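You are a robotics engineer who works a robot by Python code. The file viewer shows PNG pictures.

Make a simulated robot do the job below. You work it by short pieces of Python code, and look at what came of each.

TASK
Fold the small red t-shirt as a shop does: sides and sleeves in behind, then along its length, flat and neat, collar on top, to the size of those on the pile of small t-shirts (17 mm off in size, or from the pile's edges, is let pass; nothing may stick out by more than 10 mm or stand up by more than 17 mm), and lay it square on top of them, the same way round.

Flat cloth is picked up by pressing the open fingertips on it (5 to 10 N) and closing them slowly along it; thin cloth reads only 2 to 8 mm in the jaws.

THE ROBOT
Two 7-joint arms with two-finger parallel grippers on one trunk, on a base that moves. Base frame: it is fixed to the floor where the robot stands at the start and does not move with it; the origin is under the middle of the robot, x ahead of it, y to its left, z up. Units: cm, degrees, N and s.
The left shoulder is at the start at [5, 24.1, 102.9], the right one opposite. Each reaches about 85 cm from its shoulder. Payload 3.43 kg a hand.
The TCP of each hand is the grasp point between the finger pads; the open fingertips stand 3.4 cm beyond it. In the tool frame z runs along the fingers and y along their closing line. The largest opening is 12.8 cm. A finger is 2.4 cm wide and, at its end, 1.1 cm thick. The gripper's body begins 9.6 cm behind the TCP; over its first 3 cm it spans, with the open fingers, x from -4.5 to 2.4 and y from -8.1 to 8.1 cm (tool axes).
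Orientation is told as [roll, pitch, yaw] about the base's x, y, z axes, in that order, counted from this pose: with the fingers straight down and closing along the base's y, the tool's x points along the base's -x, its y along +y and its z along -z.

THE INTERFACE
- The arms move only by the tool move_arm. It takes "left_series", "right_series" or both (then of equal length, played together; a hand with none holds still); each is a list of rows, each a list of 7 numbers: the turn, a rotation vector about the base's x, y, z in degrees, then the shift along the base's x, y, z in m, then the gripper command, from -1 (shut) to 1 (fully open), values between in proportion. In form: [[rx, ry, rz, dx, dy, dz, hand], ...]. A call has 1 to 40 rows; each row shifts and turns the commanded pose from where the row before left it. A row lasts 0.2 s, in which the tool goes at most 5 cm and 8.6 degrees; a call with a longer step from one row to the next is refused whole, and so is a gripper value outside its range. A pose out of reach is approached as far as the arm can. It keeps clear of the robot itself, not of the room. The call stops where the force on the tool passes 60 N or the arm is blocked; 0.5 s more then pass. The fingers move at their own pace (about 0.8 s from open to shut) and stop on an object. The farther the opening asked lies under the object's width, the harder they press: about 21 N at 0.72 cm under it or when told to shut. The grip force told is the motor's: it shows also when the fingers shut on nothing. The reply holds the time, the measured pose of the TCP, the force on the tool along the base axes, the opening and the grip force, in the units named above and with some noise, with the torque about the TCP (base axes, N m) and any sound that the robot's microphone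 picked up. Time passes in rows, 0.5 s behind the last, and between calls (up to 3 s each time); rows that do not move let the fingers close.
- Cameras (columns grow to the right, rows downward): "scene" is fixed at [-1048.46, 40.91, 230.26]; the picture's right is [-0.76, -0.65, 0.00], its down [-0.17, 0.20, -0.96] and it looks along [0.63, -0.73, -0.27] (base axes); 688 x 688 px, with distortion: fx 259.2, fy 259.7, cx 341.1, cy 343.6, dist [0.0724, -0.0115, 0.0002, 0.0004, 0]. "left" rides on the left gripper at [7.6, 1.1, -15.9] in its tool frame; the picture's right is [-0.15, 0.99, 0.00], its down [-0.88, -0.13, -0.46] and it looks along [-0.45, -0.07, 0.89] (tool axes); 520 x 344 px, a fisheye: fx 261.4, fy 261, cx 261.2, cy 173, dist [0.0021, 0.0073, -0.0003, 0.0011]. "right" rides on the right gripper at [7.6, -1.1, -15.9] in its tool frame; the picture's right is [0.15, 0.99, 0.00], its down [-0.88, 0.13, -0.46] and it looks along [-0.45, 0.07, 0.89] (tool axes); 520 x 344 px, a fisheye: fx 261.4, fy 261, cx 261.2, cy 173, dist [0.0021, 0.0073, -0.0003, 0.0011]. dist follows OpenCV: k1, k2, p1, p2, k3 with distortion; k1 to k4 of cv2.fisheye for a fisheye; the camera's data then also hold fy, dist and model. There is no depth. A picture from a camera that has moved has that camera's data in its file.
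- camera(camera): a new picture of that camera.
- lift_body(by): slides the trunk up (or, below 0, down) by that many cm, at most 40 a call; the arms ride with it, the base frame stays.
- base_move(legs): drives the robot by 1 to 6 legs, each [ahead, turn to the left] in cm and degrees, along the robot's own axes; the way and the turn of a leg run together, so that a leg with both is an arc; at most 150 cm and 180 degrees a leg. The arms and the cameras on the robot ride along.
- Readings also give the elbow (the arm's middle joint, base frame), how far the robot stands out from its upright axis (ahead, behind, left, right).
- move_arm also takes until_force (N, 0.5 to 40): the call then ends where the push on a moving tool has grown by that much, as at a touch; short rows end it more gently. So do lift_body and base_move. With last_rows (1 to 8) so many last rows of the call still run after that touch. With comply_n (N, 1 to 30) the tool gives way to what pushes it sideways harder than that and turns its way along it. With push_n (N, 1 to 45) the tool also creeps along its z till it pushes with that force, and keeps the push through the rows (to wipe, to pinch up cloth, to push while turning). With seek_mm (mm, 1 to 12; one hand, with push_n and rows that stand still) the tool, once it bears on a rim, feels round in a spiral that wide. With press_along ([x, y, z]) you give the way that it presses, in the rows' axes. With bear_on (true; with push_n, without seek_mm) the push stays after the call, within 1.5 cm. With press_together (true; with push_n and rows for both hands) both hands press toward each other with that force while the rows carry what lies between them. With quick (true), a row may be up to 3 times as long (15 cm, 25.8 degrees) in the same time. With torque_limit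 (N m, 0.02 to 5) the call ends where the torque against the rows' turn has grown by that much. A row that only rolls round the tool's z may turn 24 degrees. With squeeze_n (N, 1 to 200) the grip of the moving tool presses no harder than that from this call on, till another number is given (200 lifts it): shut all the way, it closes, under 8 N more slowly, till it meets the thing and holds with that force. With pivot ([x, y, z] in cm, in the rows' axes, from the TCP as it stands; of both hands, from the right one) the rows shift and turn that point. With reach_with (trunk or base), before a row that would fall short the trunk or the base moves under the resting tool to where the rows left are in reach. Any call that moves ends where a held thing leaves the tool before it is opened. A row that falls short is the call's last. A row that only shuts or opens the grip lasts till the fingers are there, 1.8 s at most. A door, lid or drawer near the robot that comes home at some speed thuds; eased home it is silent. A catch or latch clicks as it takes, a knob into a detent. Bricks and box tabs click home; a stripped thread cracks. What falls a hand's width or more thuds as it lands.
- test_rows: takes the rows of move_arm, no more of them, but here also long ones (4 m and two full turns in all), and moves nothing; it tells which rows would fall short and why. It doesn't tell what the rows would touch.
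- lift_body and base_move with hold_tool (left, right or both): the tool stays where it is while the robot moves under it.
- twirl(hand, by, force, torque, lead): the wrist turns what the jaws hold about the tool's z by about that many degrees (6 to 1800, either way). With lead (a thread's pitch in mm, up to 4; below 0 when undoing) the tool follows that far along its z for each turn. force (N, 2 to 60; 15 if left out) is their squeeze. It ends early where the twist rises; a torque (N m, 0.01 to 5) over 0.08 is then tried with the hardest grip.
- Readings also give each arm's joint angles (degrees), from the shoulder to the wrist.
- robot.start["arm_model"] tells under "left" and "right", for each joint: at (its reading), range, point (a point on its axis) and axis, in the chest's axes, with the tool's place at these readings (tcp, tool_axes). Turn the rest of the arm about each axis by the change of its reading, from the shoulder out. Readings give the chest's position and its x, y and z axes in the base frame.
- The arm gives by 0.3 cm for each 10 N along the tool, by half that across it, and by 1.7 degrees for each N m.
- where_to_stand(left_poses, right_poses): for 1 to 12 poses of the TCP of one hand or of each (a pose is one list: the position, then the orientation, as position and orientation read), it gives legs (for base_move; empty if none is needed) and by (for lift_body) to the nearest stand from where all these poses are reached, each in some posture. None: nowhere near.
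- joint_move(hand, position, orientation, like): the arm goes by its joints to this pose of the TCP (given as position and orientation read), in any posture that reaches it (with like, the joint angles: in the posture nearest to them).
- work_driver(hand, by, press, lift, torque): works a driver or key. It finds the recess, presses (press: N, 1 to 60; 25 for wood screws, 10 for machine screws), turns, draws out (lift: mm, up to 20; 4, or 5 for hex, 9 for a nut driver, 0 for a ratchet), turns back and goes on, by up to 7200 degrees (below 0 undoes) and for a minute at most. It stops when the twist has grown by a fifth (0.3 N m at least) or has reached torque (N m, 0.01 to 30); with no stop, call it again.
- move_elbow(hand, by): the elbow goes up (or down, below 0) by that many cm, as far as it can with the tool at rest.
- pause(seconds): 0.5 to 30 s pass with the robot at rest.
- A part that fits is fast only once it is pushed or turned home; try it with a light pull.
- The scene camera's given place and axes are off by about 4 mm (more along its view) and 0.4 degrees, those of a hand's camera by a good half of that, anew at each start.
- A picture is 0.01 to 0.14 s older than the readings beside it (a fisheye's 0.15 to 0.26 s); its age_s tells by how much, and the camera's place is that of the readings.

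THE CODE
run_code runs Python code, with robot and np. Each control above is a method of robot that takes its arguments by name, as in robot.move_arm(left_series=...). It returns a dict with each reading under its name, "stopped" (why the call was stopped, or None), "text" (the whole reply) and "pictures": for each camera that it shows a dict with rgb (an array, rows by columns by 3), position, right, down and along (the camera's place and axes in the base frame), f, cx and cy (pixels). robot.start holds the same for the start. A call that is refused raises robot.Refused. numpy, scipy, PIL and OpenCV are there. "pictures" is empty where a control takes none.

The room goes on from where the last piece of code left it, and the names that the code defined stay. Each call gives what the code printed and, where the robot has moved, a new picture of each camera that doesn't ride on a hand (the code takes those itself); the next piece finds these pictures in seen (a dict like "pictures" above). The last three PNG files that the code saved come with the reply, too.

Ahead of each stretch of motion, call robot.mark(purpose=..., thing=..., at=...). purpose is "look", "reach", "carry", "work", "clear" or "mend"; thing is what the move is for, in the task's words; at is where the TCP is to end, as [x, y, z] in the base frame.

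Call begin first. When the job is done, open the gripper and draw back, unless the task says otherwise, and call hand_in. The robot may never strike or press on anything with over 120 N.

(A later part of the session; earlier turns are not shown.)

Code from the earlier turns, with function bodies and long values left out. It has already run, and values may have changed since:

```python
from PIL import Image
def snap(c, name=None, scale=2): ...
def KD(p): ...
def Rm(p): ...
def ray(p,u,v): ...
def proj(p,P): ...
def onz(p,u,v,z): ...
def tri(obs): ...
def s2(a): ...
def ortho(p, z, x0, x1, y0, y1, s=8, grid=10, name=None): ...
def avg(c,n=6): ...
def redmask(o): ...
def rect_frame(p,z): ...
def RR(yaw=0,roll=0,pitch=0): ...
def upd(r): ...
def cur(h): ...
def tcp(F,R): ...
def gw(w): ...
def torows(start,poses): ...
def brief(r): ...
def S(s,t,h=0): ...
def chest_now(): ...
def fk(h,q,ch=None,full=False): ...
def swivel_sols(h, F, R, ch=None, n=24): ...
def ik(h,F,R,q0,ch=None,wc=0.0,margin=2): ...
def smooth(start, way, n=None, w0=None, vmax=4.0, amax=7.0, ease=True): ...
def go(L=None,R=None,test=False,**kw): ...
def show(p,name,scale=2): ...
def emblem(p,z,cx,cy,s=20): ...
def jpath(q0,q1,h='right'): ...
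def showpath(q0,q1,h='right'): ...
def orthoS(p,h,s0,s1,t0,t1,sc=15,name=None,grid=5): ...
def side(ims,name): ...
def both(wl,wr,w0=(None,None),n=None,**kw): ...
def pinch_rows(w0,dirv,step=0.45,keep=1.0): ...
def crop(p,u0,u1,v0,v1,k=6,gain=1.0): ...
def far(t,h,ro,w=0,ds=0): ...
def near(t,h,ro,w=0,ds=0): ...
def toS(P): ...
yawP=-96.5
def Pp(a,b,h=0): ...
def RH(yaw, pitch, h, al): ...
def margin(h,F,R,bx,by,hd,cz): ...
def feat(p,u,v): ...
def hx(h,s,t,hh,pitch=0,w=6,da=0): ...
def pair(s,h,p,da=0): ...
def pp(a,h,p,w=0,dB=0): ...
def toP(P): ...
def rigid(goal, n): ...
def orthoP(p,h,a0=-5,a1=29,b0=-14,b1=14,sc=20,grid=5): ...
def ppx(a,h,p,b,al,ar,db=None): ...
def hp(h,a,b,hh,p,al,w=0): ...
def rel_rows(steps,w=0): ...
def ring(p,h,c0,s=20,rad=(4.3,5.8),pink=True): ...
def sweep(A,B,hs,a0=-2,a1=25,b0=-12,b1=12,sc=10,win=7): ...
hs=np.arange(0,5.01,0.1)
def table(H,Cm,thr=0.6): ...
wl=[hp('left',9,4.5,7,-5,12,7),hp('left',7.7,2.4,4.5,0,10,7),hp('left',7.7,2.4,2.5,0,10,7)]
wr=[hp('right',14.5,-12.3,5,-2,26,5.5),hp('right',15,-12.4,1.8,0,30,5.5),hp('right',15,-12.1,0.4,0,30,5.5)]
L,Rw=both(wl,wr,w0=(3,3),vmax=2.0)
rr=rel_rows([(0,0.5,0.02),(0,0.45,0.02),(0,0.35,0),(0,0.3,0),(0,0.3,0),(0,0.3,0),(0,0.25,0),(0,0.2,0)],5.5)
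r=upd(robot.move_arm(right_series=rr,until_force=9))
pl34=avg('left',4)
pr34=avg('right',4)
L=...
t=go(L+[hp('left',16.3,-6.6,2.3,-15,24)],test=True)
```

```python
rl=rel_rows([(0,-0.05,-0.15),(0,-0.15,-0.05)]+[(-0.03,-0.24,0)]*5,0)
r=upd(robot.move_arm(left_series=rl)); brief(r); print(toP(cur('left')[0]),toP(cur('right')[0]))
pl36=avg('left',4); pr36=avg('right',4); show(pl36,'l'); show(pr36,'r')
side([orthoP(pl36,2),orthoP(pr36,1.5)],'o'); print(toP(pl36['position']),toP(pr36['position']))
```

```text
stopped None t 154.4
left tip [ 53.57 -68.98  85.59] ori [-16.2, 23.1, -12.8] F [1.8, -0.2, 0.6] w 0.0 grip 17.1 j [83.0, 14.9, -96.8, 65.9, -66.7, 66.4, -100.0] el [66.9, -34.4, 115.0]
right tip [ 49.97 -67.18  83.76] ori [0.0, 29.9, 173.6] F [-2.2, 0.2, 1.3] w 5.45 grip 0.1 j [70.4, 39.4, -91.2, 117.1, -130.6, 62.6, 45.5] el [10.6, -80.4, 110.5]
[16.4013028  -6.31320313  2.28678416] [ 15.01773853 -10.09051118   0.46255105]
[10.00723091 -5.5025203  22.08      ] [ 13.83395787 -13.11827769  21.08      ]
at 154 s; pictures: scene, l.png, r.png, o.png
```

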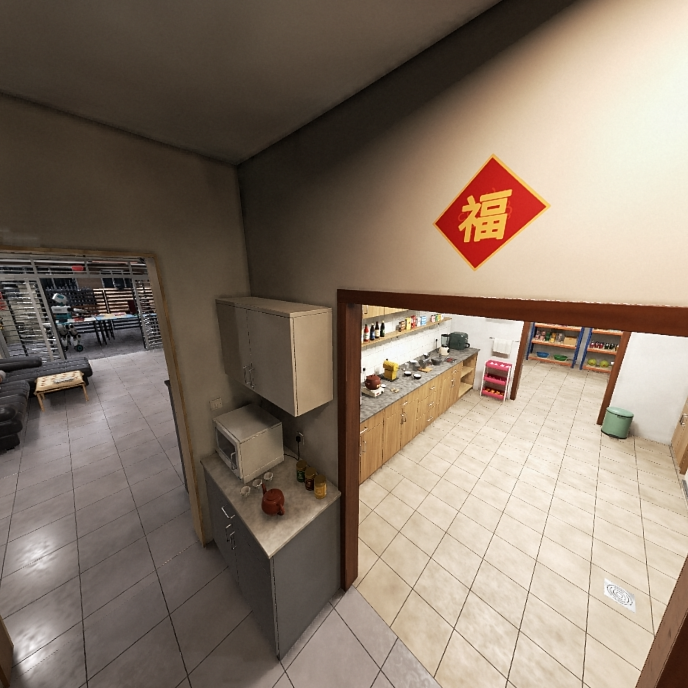

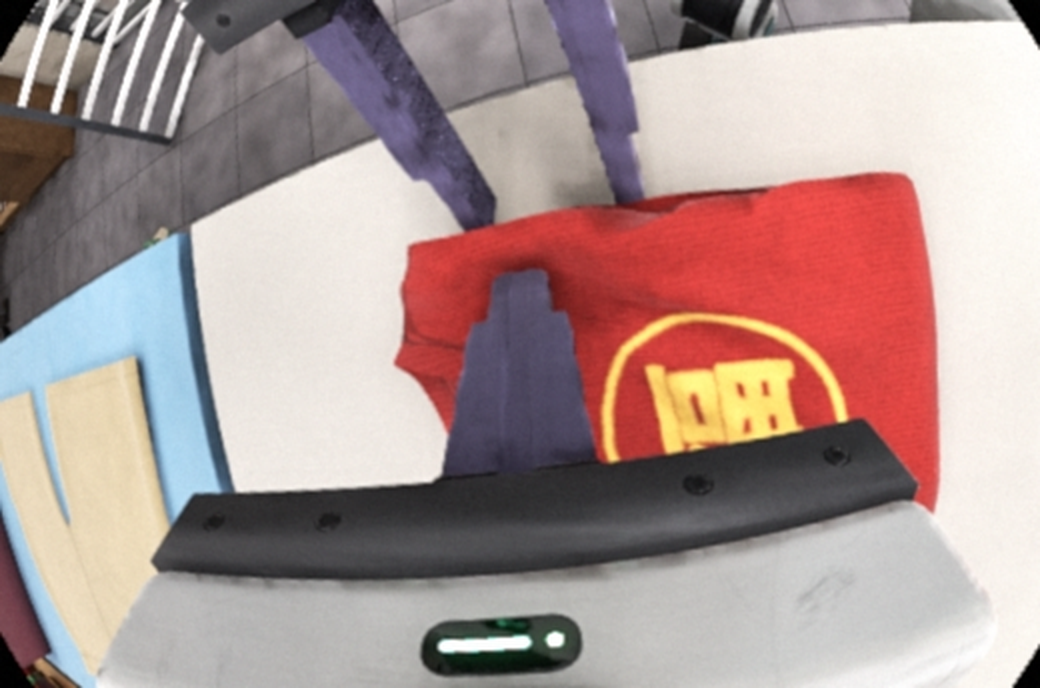

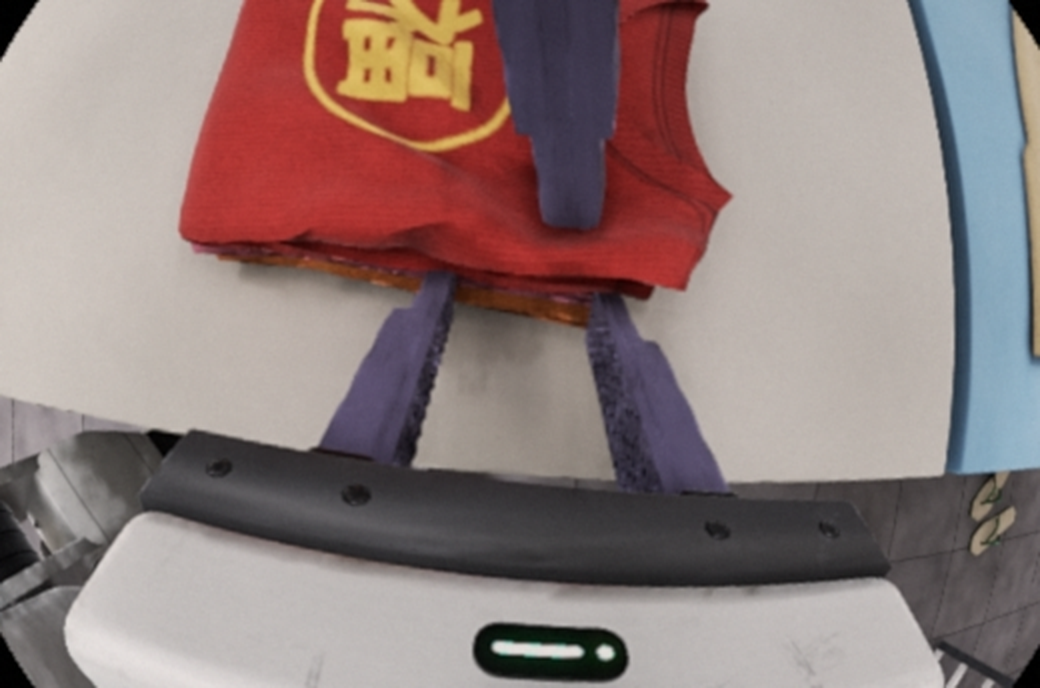

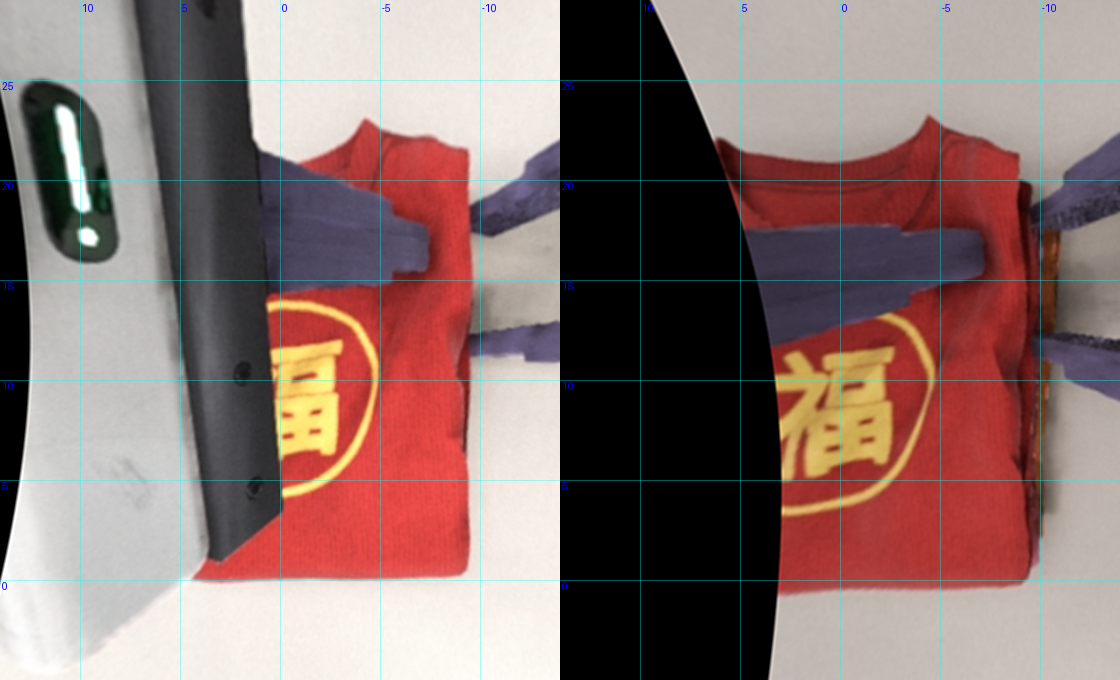

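```python
wl=[hp('left',16.3,-6.3,3.6,-15,23,0),hp('left',16,-5.5,6,-15,22,1),hp('left',13,9.0,11,-16,15,5)]
wr=[hp('right',15,-10.15,0.5,0,30,5.5),hp('right',15,-12,1.3,0,30,5.5),hp('right',14.5,-13,5,-2,26,5.5),hp('right',13,-9.5,11,-6,18,5)]
L=[hp('left',16.35,-6.3,2.8,-15,23,0),wl[0]]; Rw=[hp('right',15,-10.1,0.46,0,30,5.5),wr[0]]
L+=smooth(wl[0][:2],wl[1:],n=11,w0=0); Rw+=smooth(wr[0][:2],wr[1:],n=11,w0=5.5)
t=go(L,Rw,test=True)
if 'every row' in t:
    robot.mark(purpose="clear", thing="small red t-shirt", at=list(map(float,tcp(*wr[-1][:2]))))
    go(L,Rw)
    pl37=avg('left',12); pr37=avg('right',12); show(pl37,'l'); show(pr37,'r')
    side([orthoP(pl37,2),orthoP(pr37,2)],'o'); print(toP(pl37['position']),toP(pr37['position']))
    table(*sweep(pl37,pr37,hs))
    for h in (2,2.5,3):
        a,b=ring(pl37,h,(8.7,0.3)),ring(pr37,h,(8.7,0.3)); print(h,a[0].round(2),round(a[1],2),b[0].round(2),round(b[1],2))
```

```text
every row is in reach
stopped None t 158.1
left tip [ 69.08 -67.24  94.16] ori [-16.5, 14.4, -10.9] F [-1.1, -0.2, -2.1] w 5.1 grip 0.0 j [92.7, 20.5, -95.3, 53.0, -65.7, 78.5, -113.1] el [68.7, -32.0, 120.1]
right tip [ 50.84 -65.17  94.2 ] ori [6.4, 17.9, 175.7] F [-2.0, 0.9, -0.4] w 5.16 grip 0.2 j [86.7, 25.6, -84.9, 111.9, -108.5, 86.3, 45.6] el [18.8, -79.4, 117.4]
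[ 6.19026348  6.53275119 30.43      ] [ 9.51890156 -8.1951091  31.47      ]
         9    8    7    6    5    4    3    2    1    0   -1   -2   -3   -4   -5   -6   -7   -8   -9  -10
  22     .  0.6  1.2  1.5  1.6  1.9  2.0  2.0  2.4  3.3    .    .  0.0  0.2  1.6  2.2  3.0  2.8    .    .
  20   0.0    .    .  2.0  2.1  2.2  2.0  2.1  2.4  3.2  2.5    .    .  1.6  1.7  1.9  2.9    .    .    .
  18     .    .    .  2.4  2.5  2.6    .  3.2  3.5  3.7  1.3  1.4  1.7  1.8  1.8    .    .    .    .    .
  16     .    .    .  2.5  2.6  2.8  3.0  3.2  3.5    .    .    .  1.8  1.9    .    .    .    .    .    .
  14     .    .    .    .  1.7  1.5  1.1  0.5    .  3.7  3.2  2.9  2.8  2.7    .    .    .    .    .    .
  12     .  1.5  1.6    .  2.2  2.1  1.9  2.2  2.2  2.4  3.3  2.8  2.6  2.5  2.4    .    .    .    .    .
  10     .    .    .    .  2.4  2.4  2.4  2.3  2.2  2.2    .  2.5  2.4  2.3  2.2    .    .    .    .    .
   8     .    .    .    .  2.5  2.5  2.5  2.6  2.9    .    .  2.2  2.2  2.4  5.0  5.0    .    .    .    .
   6     .    .    .    .  2.5  2.7  2.8  3.0  3.1  3.1  2.6  2.2  2.2  2.3    .    .    .    .    .    .
   4     .  1.2  1.2  1.3    .    .  3.3  3.6  3.9  4.3    .  1.2  1.6    .    .    .    .    .    .    .
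   2     .  1.2  1.2  1.3    .    .  3.5  3.9  3.8  3.4  2.6  2.3    .    .    .    .    .    .    .    .
   0     .    .    .    .  0.0  0.5  1.1  1.0  1.1  1.1  0.7  0.6  0.0    .    .    .    .    .    .    .
2 [ 9.16 -0.17] 4.76 [8.88 0.05] 4.79
2.5 [ 9.1  -0.05] 4.68 [ 8.88 -0.1 ] 4.72
3 [9.04 0.05] 4.61 [ 8.88 -0.26] 4.65
at 158 s; pictures: scene, l.png, r.png, o.png
```

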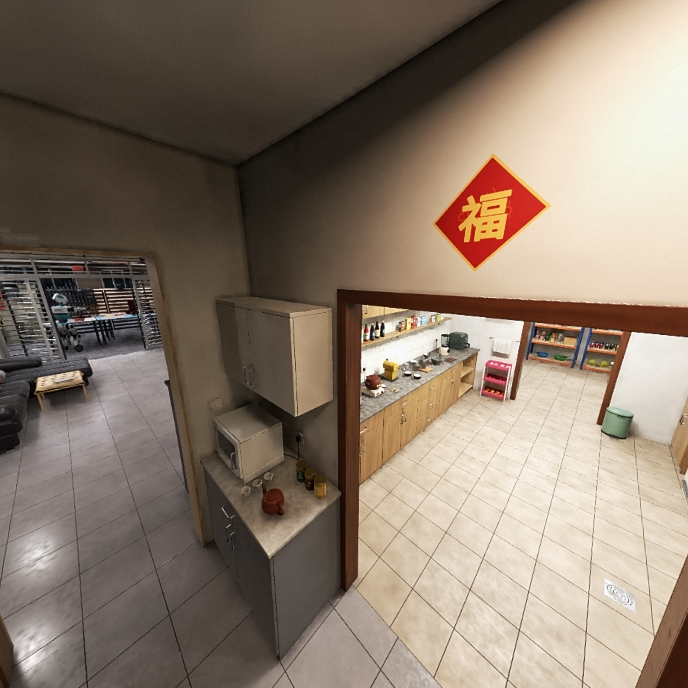

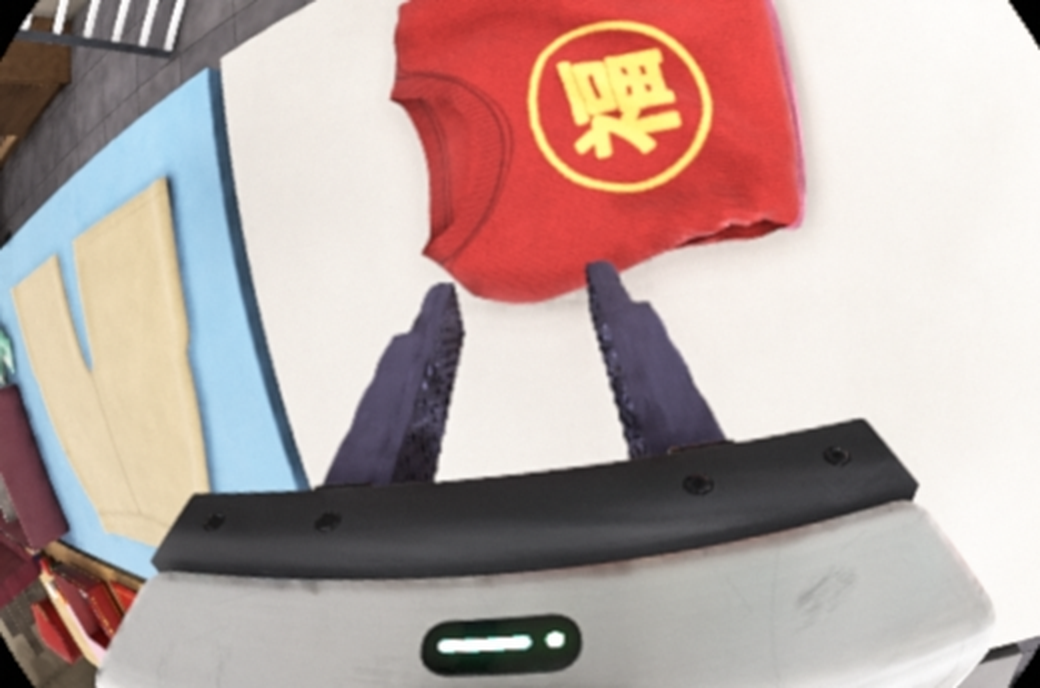

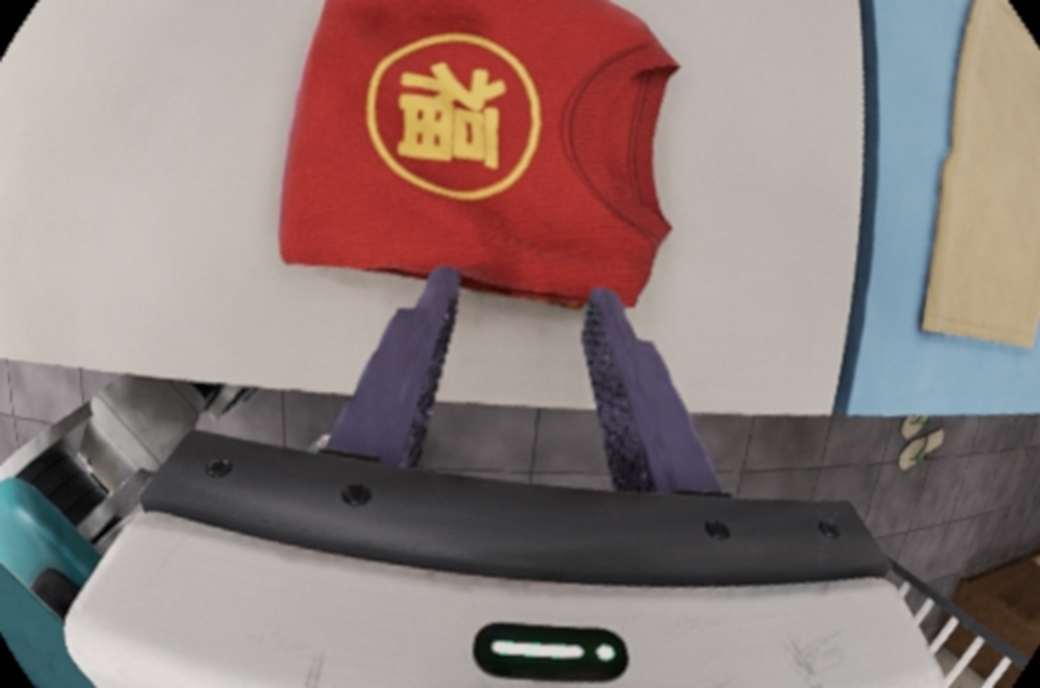

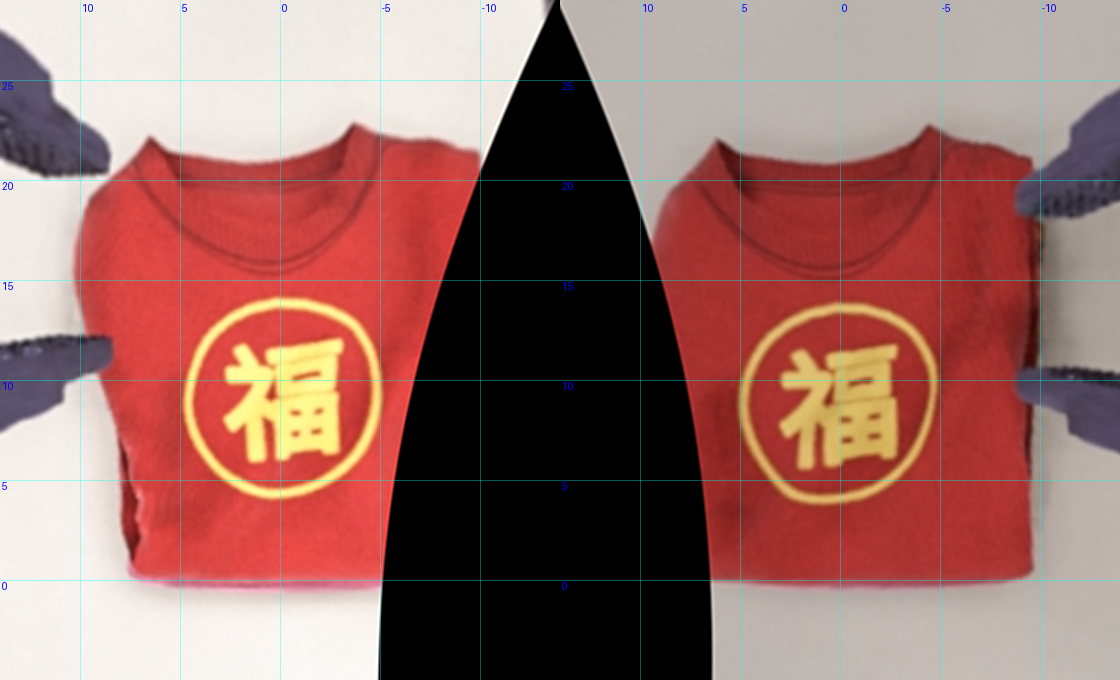

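```python
wl=[hp('left',15.5,12.4,6,-19,11,3),hp('left',16.1,12.7,2.5,-20,9,3),hp('left',16.1,12.4,-0.3,-20,9,3)]
wr=[hp('right',15,-12,6,-5,12,5),hp('right',15.8,-12.2,2.6,-4,9,5),hp('right',15.8,-11.6,1.2,-4,9,5)]
L,Rw=both(wl,wr,w0=(5,5),vmax=2.0)
sc_=[(11.8,-0.4),(11.3,-0.4),(10.9,-0.4),(10.5,-0.4),(10.2,-0.3),(10.15,0.1),(10.1,0.55),(10.05,1.0),(9.85,1.4),(9.55,1.55),(9.25,1.58),(9.0,1.58),(8.8,1.58)]
L+=[hp('left',16.1,b,h,-20,9,3) for b,h in sc_]
Rw+=[hp('right',15.8,b,1.2,-4,9,5) for b in [-11.2,-10.9,-10.7,-10.55,-10.45]+[-10.45]*8]
t=go(L,Rw,test=True)
if 'every row' in t:
    robot.mark(purpose="mend", thing="small red t-shirt", at=list(map(float,tcp(*L[-1][:2]))))
    go(L,Rw); print(toP(cur('left')[0]),toP(cur('right')[0]))
    pl38=avg('left',4); pr38=avg('right',4); show(pl38,'l'); show(pr38,'r')
    side([orthoP(pl38,2),orthoP(pr38,2)],'o')
```

```text
every row is in reach
stopped None t 163.0
left tip [ 68.59 -70.36  84.92] ori [-20.2, 8.7, -9.6] F [0.0, -0.8, -0.2] w 3.0 grip 0.1 j [84.8, 18.2, -99.4, 54.6, -71.9, 61.8, -111.2] el [68.0, -33.0, 116.1]
right tip [ 49.53 -67.94  84.49] ori [3.9, 8.9, 174.1] F [-1.3, 0.8, -0.1] w 5.05 grip 0.0 j [78.3, 25.1, -90.4, 100.3, -109.8, 81.7, 36.9] el [18.6, -78.9, 113.3]
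[16.06829929  8.76363271  1.61583831] [ 15.82836313 -10.44708753   1.18871511]
at 163 s; pictures: scene, l.png, r.png, o.png
```

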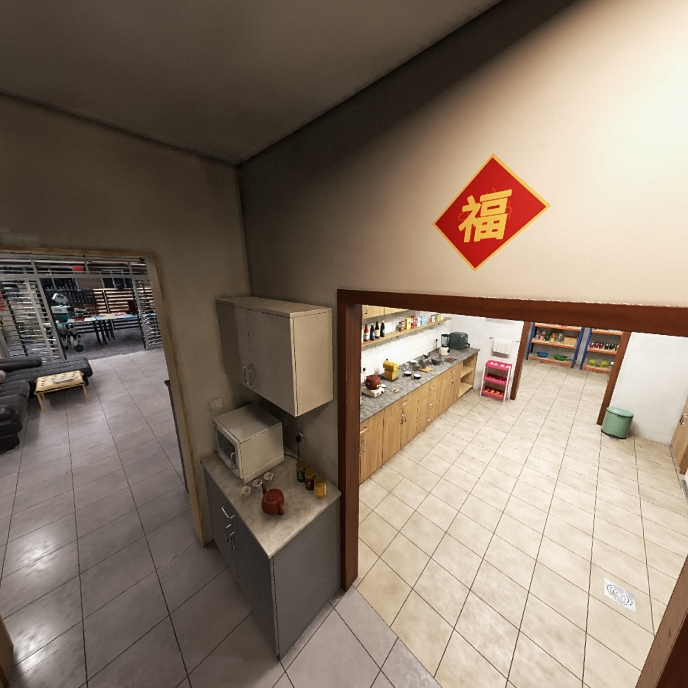

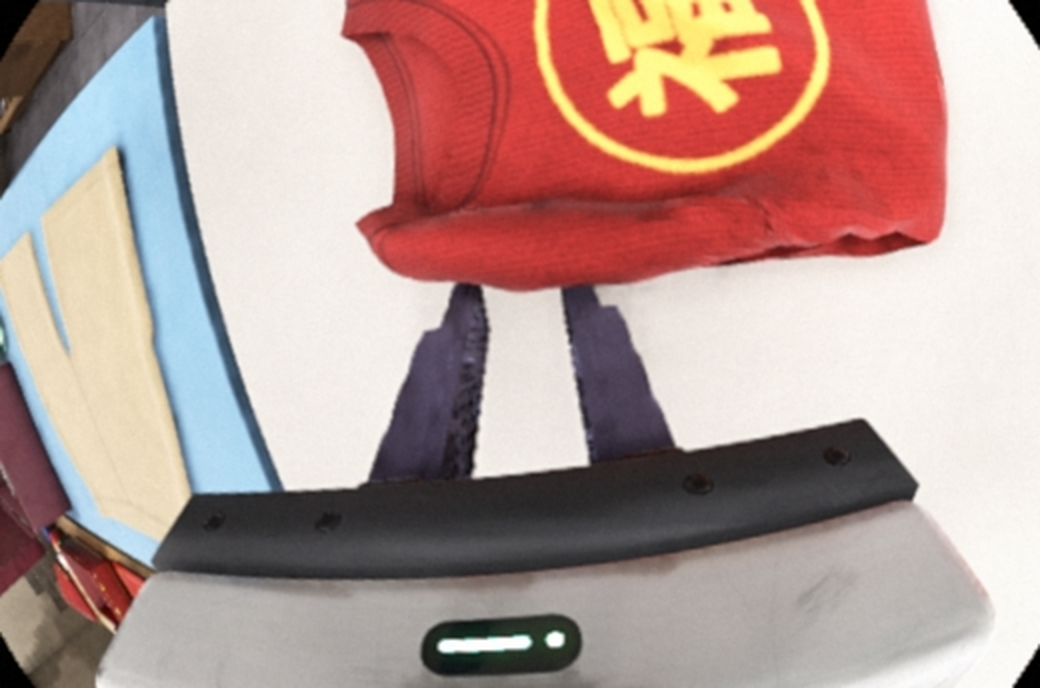

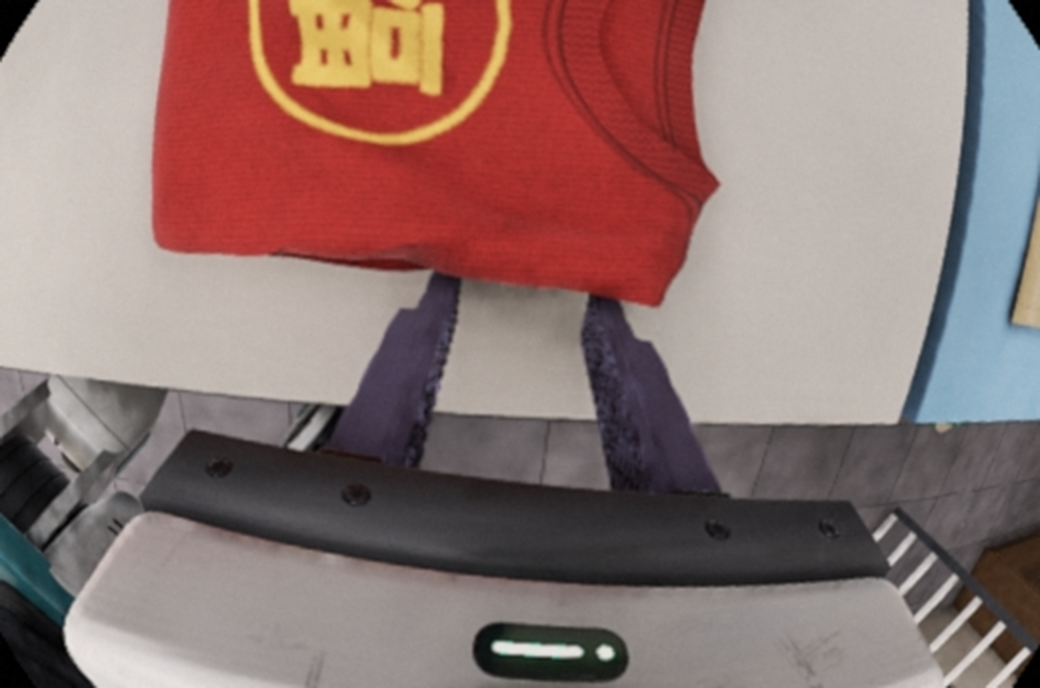

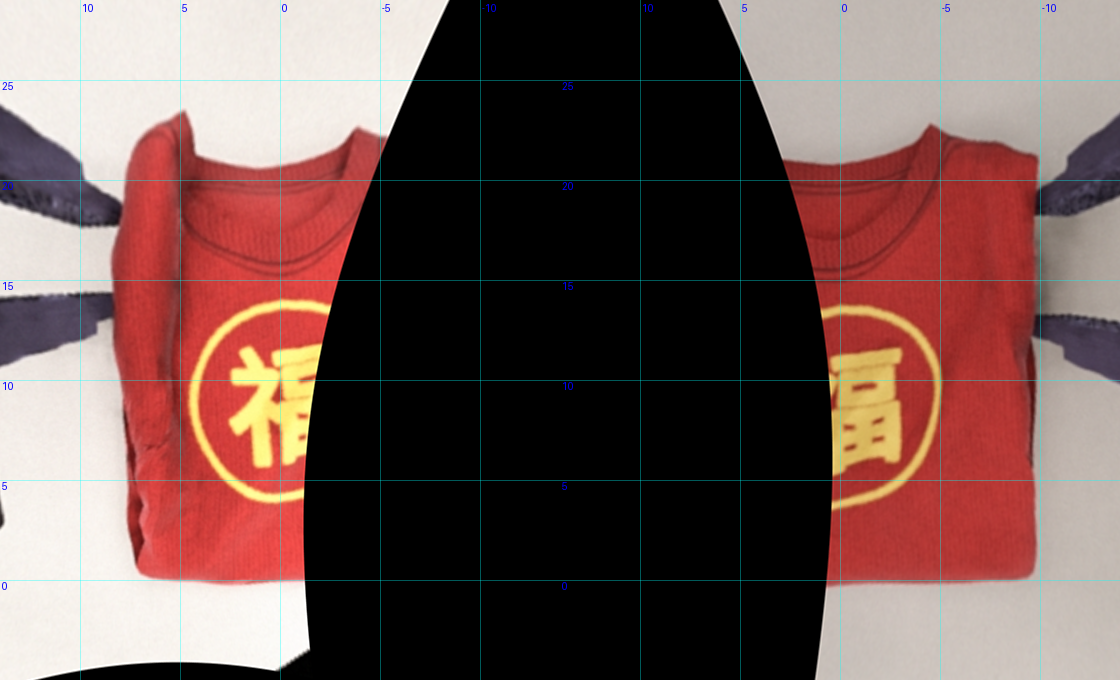

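```python
dn=[(9.05,1.5),(9.4,1.3),(9.75,0.95),(9.95,0.5),(10.15,0.05),(10.7,-0.1),(11.8,-0.1)]
L=[hp('left',16.1,b,h,-20,9,3) for b,h in dn]
Rw=[hp('right',15.8,b,1.2,-4,9,5) for b in (-10.45,-10.45,-10.45,-10.5,-10.7,-11.2,-12.1)]
L+=smooth(L[-1][:2],[hp('left',15.5,13.0,3,-20,11,3.5),hp('left',13,9.0,11,-16,15,8)],n=8,w0=3)
Rw+=smooth(Rw[-1][:2],[hp('right',15,-12.6,4,-5,12,5),hp('right',13,-9.5,11,-6,18,8)],n=8,w0=5)
t=go(L,Rw,test=True)
if 'every row' in t:
    robot.mark(purpose="clear", thing="small red t-shirt", at=list(map(float,tcp(*Rw[-1][:2]))))
    go(L,Rw)
    pl39=avg('left',12); pr39=avg('right',12); show(pl39,'l'); show(pr39,'r')
    side([orthoP(pl39,2),orthoP(pr39,2)],'o'); print(toP(pl39['position']),toP(pr39['position']))
    table(*sweep(pl39,pr39,hs))
    for h in (2,2.5,3):
        a,b=ring(pl39,h,(8.7,0.3)),ring(pr39,h,(8.7,0.3)); print(h,a[0].round(2),round(a[1],2),b[0].round(2),round(b[1],2))
```

```text
every row is in reach
stopped None t 166.5
left tip [ 69.18 -67.36  94.26] ori [-16.7, 14.3, -11.0] F [1.0, 0.0, -1.8] w 8.02 grip 0.1 j [92.2, 20.4, -94.5, 52.7, -66.4, 78.5, -113.3] el [68.7, -32.1, 120.1]
right tip [ 50.79 -65.21  94.27] ori [6.4, 18.0, 175.1] F [-0.9, -0.1, 0.1] w 7.97 grip 0.1 j [85.6, 25.6, -84.1, 112.1, -109.5, 87.1, 46.0] el [18.7, -79.4, 117.1]
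[ 6.21214641  6.60569731 30.5       ] [ 9.6051795  -8.24566715 31.54      ]
         9    8    7    6    5    4    3    2    1    0   -1   -2   -3   -4   -5   -6   -7   -8   -9  -10
  22   1.0  1.5  2.1  2.2  2.3  2.4  2.4  2.5  2.9  4.0    .    .  0.2    .  2.1  2.9  3.4    .    .    .
  20     .  2.1  0.0  2.8  2.8  2.7  2.5  2.5  2.9  4.0    .    .    .  1.9  2.0  3.5    .    .    .    .
  18     .    .    .  3.3  3.2  3.1    .  3.6  3.8  4.6  1.4  1.8  2.0  2.1  2.1    .    .    .    .    .
  16     .    .    .    .  3.3  3.4  3.5  3.6  3.9    .    .    .  2.1    .    .    .    .    .    .    .
  14     .    .    .    .  1.9  1.8  1.3    .    .  4.2  3.7  3.4  3.3  3.1    .    .    .    .    .    .
  12     .    .    .    .  2.6  2.4  2.3    .    .  4.7  3.7  3.2  3.0  2.9    .    .    .    .    .    .
  10     .    .    .    .  2.7  2.7  2.9  2.7  2.6    .    .  2.9  2.8  2.7    .    .    .    .    .    .
   8     .    .    .    .  2.8  2.9  2.9  3.1  3.3    .    .  2.6  2.6  2.8  5.0  5.0    .    .    .    .
   6     .    .    .    .    .  3.2  3.4  3.5  3.5  3.4    .  2.4  2.5    .    .    .    .    .    .    .
   4     .  1.3  1.3  1.3    .    .  3.9  4.2  4.5  5.0    .  1.4  1.7    .    .    .    .    .    .    .
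   2     .  1.4  1.4  1.4    .    .  3.8  4.3  4.4  3.8  3.0    .    .    .    .    .    .    .    .    .
   0     .    .    .    .  0.6  1.9  3.0  2.7  2.6  2.6  2.1  1.8  0.0    .    .    .    .    .    .    .
2 [ 9.23 -0.11] 4.79 [8.85 0.31] 4.81
2.5 [9.18 0.  ] 4.7 [8.86 0.16] 4.74
3 [9.12 0.11] 4.63 [ 8.87 -0.  ] 4.67
at 166 s; pictures: scene, l.png, r.png, o.png
```

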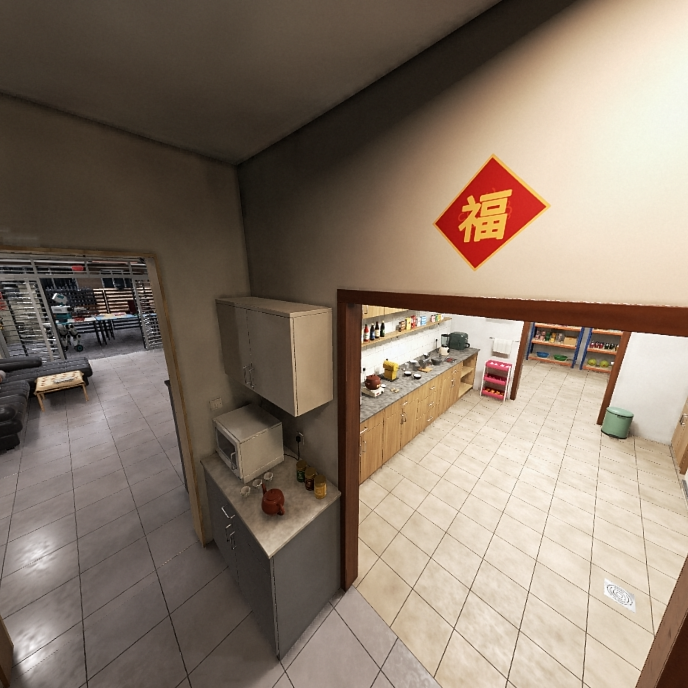

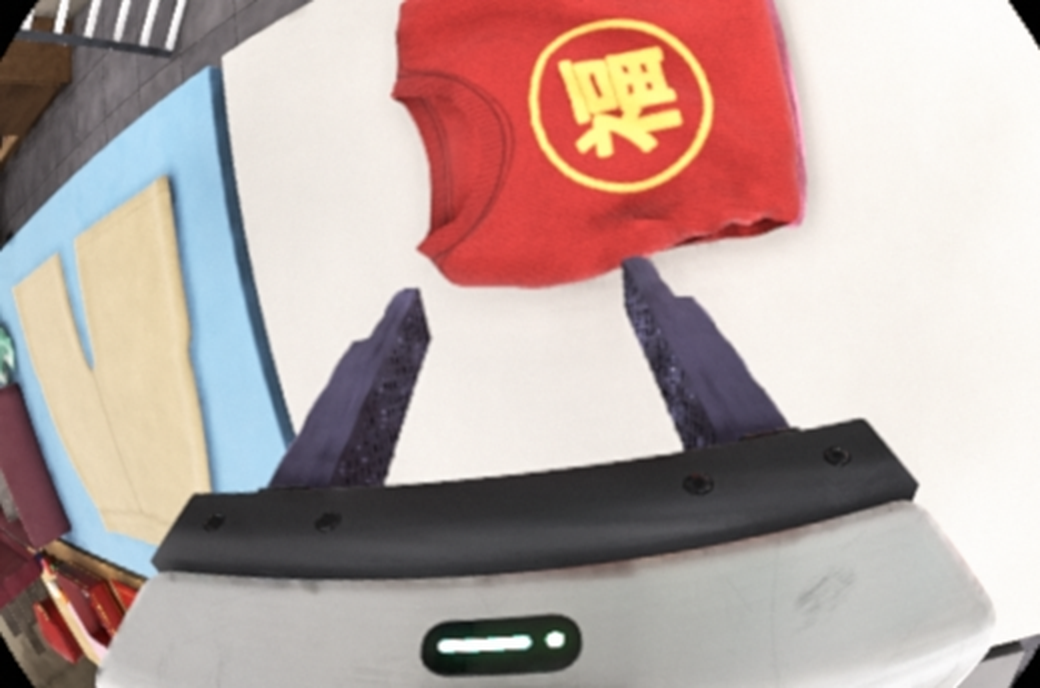

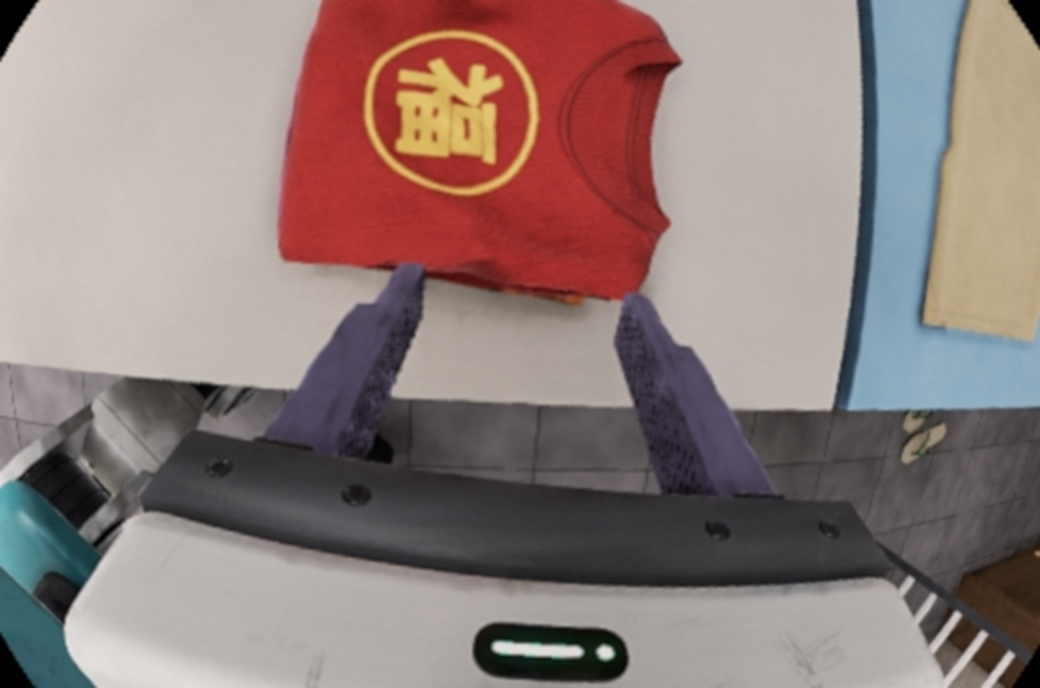

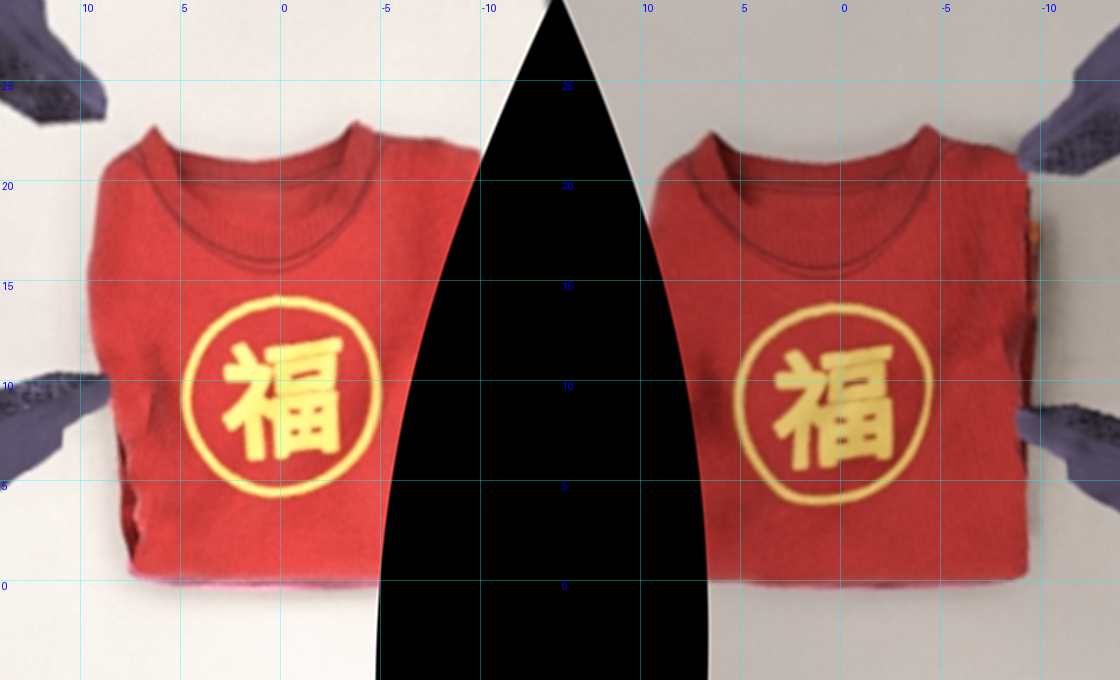

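```python
def hr(b,h,w=11,al=6,dy=4.5): return (Pp(11.7,b,h),RH(yawP+dy,0,'right',al),w)
wl=[hp('left',15.5,12.0,6,-19,11,1.6),hp('left',16.0,12.2,2.5,-20,9,1.6),hp('left',16.0,11.7,0.0,-20,9,1.6)]
wr=[hr(-12,6,10.5,10,3),hr(-12.3,2.6),hr(-11.9,0.95)]
L,Rw=both(wl,wr,w0=(8,8),vmax=2.0)
sc_=[(11.2,-0.1),(10.8,-0.1),(10.45,-0.1),(10.2,0.0),(10.15,0.45),(10.05,0.9),(9.85,1.25),(9.55,1.38),(9.3,1.4),(9.1,1.4),(8.95,1.4),(8.85,1.4)]
L+=[hp('left',16.0,b,h,-20,9,1.6) for b,h in sc_]
Rw+=[hr(b,0.95) for b in (-11.5,-11.2,-10.95,-10.75,-10.55,-10.35,-10.2,-10.05,-9.9,-9.8,-9.7,-9.65)]
t=go(L,Rw,test=True)
if 'every row' in t:
    robot.mark(purpose="mend", thing="small red t-shirt", at=list(map(float,tcp(*L[-1][:2]))))
    go(L,Rw); print(toP(cur('left')[0]),toP(cur('right')[0]))
    pl40=avg('left',4); pr40=avg('right',4); show(pl40,'l'); show(pr40,'r')
    side([orthoP(pl40,2),orthoP(pr40,2)],'o')
```

```text
every row is in reach
stopped None t 171.2
left tip [ 68.67 -70.29  84.72] ori [-20.0, 8.5, -9.6] F [-1.2, -2.8, -1.5] w 1.59 grip 0.0 j [84.8, 18.3, -99.4, 54.7, -72.3, 61.9, -111.1] el [68.0, -33.0, 115.9]
right tip [ 50.77 -64.01  84.28] ori [0.0, 6.2, 178.1] F [-1.7, -0.9, -0.6] w 10.88 grip 0.1 j [78.1, 19.9, -89.8, 96.4, -104.9, 82.2, 33.2] el [21.2, -77.6, 112.9]
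[15.99019465  8.8373882   1.42013891] [11.78160912 -9.66139288  0.97988672]
at 171 s; pictures: scene, l.png, r.png, o.png
```

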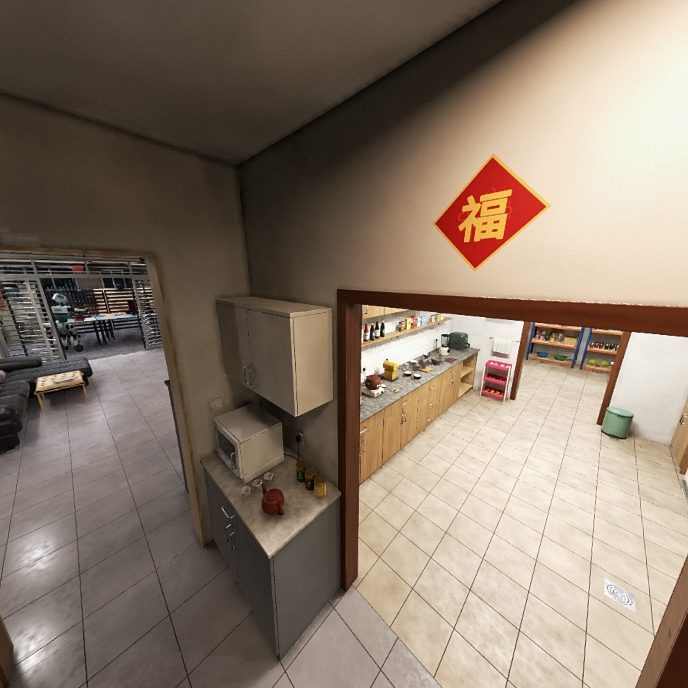

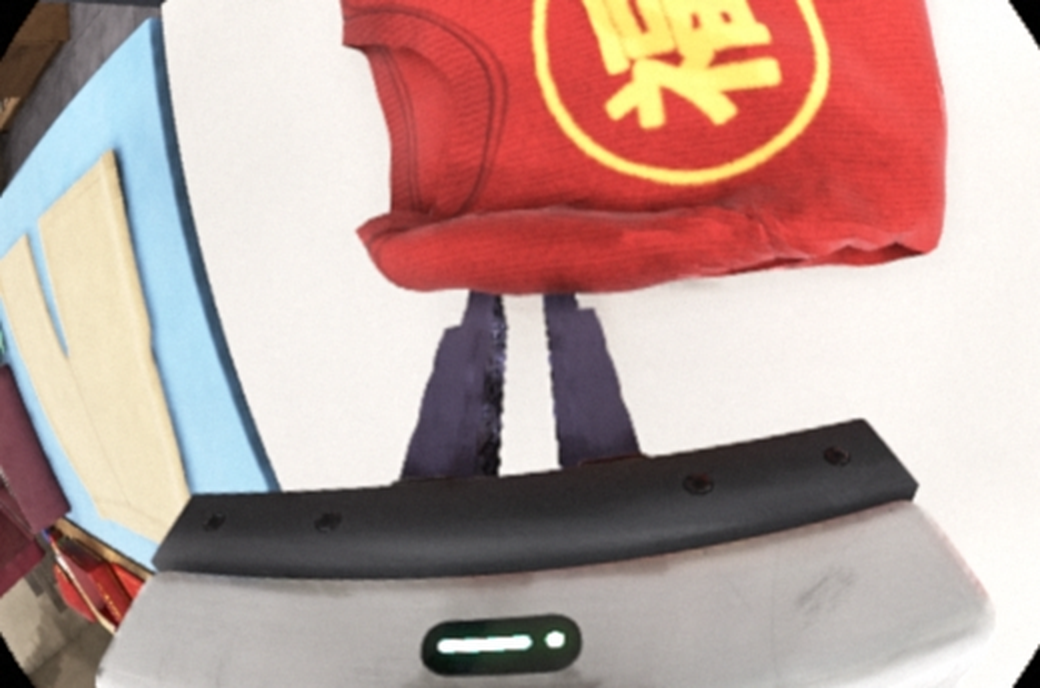

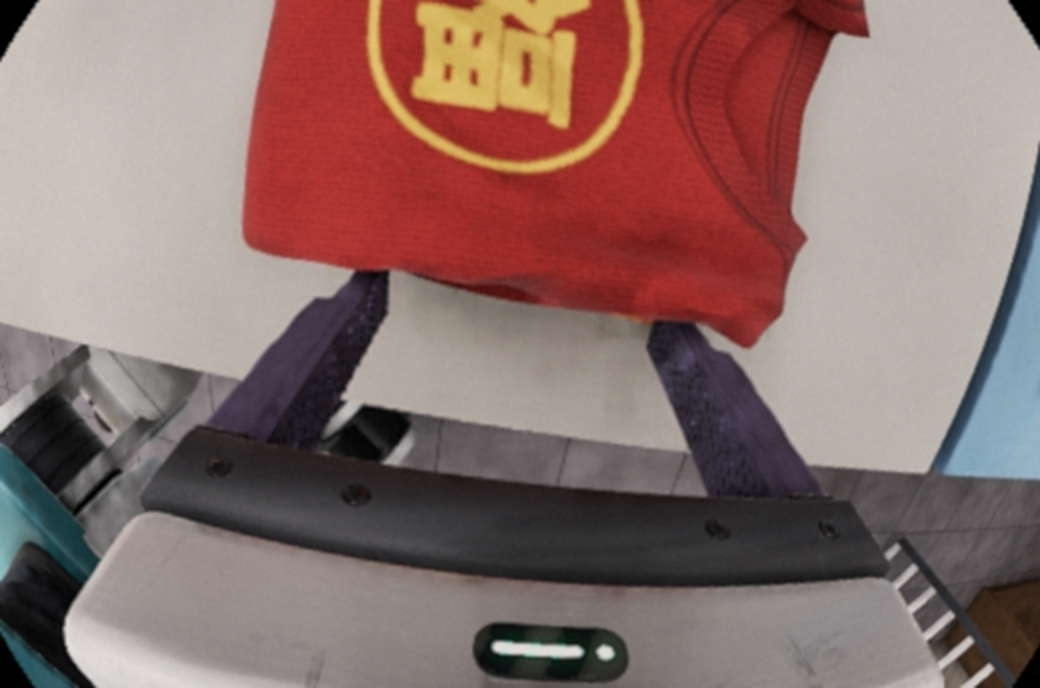

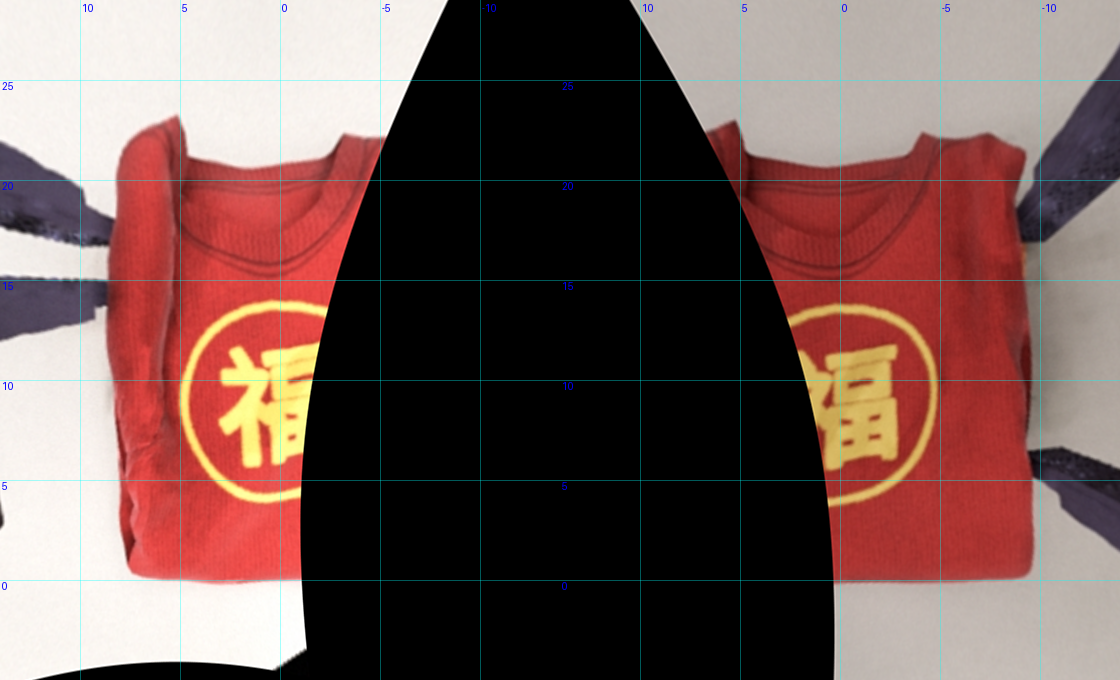

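```python
import time, inspect
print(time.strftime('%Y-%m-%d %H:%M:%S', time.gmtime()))
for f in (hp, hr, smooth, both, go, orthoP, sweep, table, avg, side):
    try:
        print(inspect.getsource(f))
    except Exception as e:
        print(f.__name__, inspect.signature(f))
pl=avg('left',3); pr=avg('right',3)
side([pl['rgb'],pr['rgb']],'now.png')
print(toP(cur('left')[0]), toP(cur('right')[0]))
```

```text
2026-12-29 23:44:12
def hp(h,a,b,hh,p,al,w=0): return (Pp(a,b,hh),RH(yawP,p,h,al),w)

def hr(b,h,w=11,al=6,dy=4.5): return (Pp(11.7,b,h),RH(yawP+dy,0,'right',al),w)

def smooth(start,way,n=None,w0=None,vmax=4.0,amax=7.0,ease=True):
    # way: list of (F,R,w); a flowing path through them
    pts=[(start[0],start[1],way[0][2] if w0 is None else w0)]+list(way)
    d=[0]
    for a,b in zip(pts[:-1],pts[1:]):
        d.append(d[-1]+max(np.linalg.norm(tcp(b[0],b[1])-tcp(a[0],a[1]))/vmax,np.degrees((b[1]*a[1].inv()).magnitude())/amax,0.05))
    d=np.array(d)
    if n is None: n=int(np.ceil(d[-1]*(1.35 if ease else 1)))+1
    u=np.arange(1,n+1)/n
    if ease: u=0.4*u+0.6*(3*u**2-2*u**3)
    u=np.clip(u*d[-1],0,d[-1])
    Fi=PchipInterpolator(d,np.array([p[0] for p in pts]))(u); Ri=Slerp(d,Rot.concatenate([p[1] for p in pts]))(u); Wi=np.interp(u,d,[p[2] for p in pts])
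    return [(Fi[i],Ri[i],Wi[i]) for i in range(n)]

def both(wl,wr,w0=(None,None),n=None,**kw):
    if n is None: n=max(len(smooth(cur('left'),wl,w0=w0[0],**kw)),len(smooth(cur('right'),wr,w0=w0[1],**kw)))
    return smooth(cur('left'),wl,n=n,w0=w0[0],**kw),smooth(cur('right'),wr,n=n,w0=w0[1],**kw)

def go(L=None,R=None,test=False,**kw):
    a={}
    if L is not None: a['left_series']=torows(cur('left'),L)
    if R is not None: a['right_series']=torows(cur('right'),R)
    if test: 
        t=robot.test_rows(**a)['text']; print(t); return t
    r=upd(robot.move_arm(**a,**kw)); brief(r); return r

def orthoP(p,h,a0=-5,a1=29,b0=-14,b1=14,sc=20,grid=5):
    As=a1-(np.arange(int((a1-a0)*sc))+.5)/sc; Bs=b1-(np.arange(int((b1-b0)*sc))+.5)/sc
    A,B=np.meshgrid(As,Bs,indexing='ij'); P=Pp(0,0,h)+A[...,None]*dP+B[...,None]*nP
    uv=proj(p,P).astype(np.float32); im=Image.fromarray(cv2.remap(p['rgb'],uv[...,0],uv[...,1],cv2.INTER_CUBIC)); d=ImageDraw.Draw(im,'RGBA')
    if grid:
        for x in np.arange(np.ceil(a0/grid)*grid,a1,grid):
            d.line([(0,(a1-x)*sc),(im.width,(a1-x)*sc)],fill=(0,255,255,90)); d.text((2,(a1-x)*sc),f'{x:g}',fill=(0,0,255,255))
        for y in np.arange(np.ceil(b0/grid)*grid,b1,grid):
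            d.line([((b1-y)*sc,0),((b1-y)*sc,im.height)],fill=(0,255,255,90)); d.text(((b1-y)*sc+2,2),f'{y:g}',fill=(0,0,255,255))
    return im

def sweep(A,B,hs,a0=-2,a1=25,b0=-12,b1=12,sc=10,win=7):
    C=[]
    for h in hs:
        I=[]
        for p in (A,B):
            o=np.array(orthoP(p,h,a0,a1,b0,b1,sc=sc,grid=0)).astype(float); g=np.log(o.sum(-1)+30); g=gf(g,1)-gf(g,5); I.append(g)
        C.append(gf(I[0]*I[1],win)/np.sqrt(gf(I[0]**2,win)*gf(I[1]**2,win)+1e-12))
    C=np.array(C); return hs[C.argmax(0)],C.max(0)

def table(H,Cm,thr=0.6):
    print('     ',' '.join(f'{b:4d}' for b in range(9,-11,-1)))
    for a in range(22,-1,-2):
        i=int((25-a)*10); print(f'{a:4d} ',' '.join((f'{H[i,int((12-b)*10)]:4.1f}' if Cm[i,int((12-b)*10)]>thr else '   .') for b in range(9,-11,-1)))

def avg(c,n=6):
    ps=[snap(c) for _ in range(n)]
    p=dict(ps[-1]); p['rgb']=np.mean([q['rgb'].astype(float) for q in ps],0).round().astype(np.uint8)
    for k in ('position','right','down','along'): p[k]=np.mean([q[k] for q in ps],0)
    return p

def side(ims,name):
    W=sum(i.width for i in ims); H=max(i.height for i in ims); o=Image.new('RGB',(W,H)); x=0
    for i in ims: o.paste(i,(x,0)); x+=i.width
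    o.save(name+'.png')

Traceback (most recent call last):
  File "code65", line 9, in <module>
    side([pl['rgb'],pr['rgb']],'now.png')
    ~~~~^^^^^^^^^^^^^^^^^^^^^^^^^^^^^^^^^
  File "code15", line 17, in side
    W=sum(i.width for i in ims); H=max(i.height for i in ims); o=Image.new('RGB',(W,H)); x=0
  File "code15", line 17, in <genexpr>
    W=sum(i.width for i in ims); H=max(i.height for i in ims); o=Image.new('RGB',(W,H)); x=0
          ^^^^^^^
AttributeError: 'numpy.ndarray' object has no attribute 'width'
at 171 s; pictures: none, as the robot has not moved
```

```python
side([Image.fromarray(pl['rgb']).resize((1040,688),Image.LANCZOS),Image.fromarray(pr['rgb']).resize((1040,688),Image.LANCZOS)],'now')
side([orthoP(pl,2),orthoP(pr,2)],'now_o')
print(toP(cur('left')[0]), toP(cur('right')[0]))
```

```text
[15.99019465  8.8373882   1.42013891] [11.78160912 -9.66139288  0.97988672]
at 171 s; pictures: now_o.png
```

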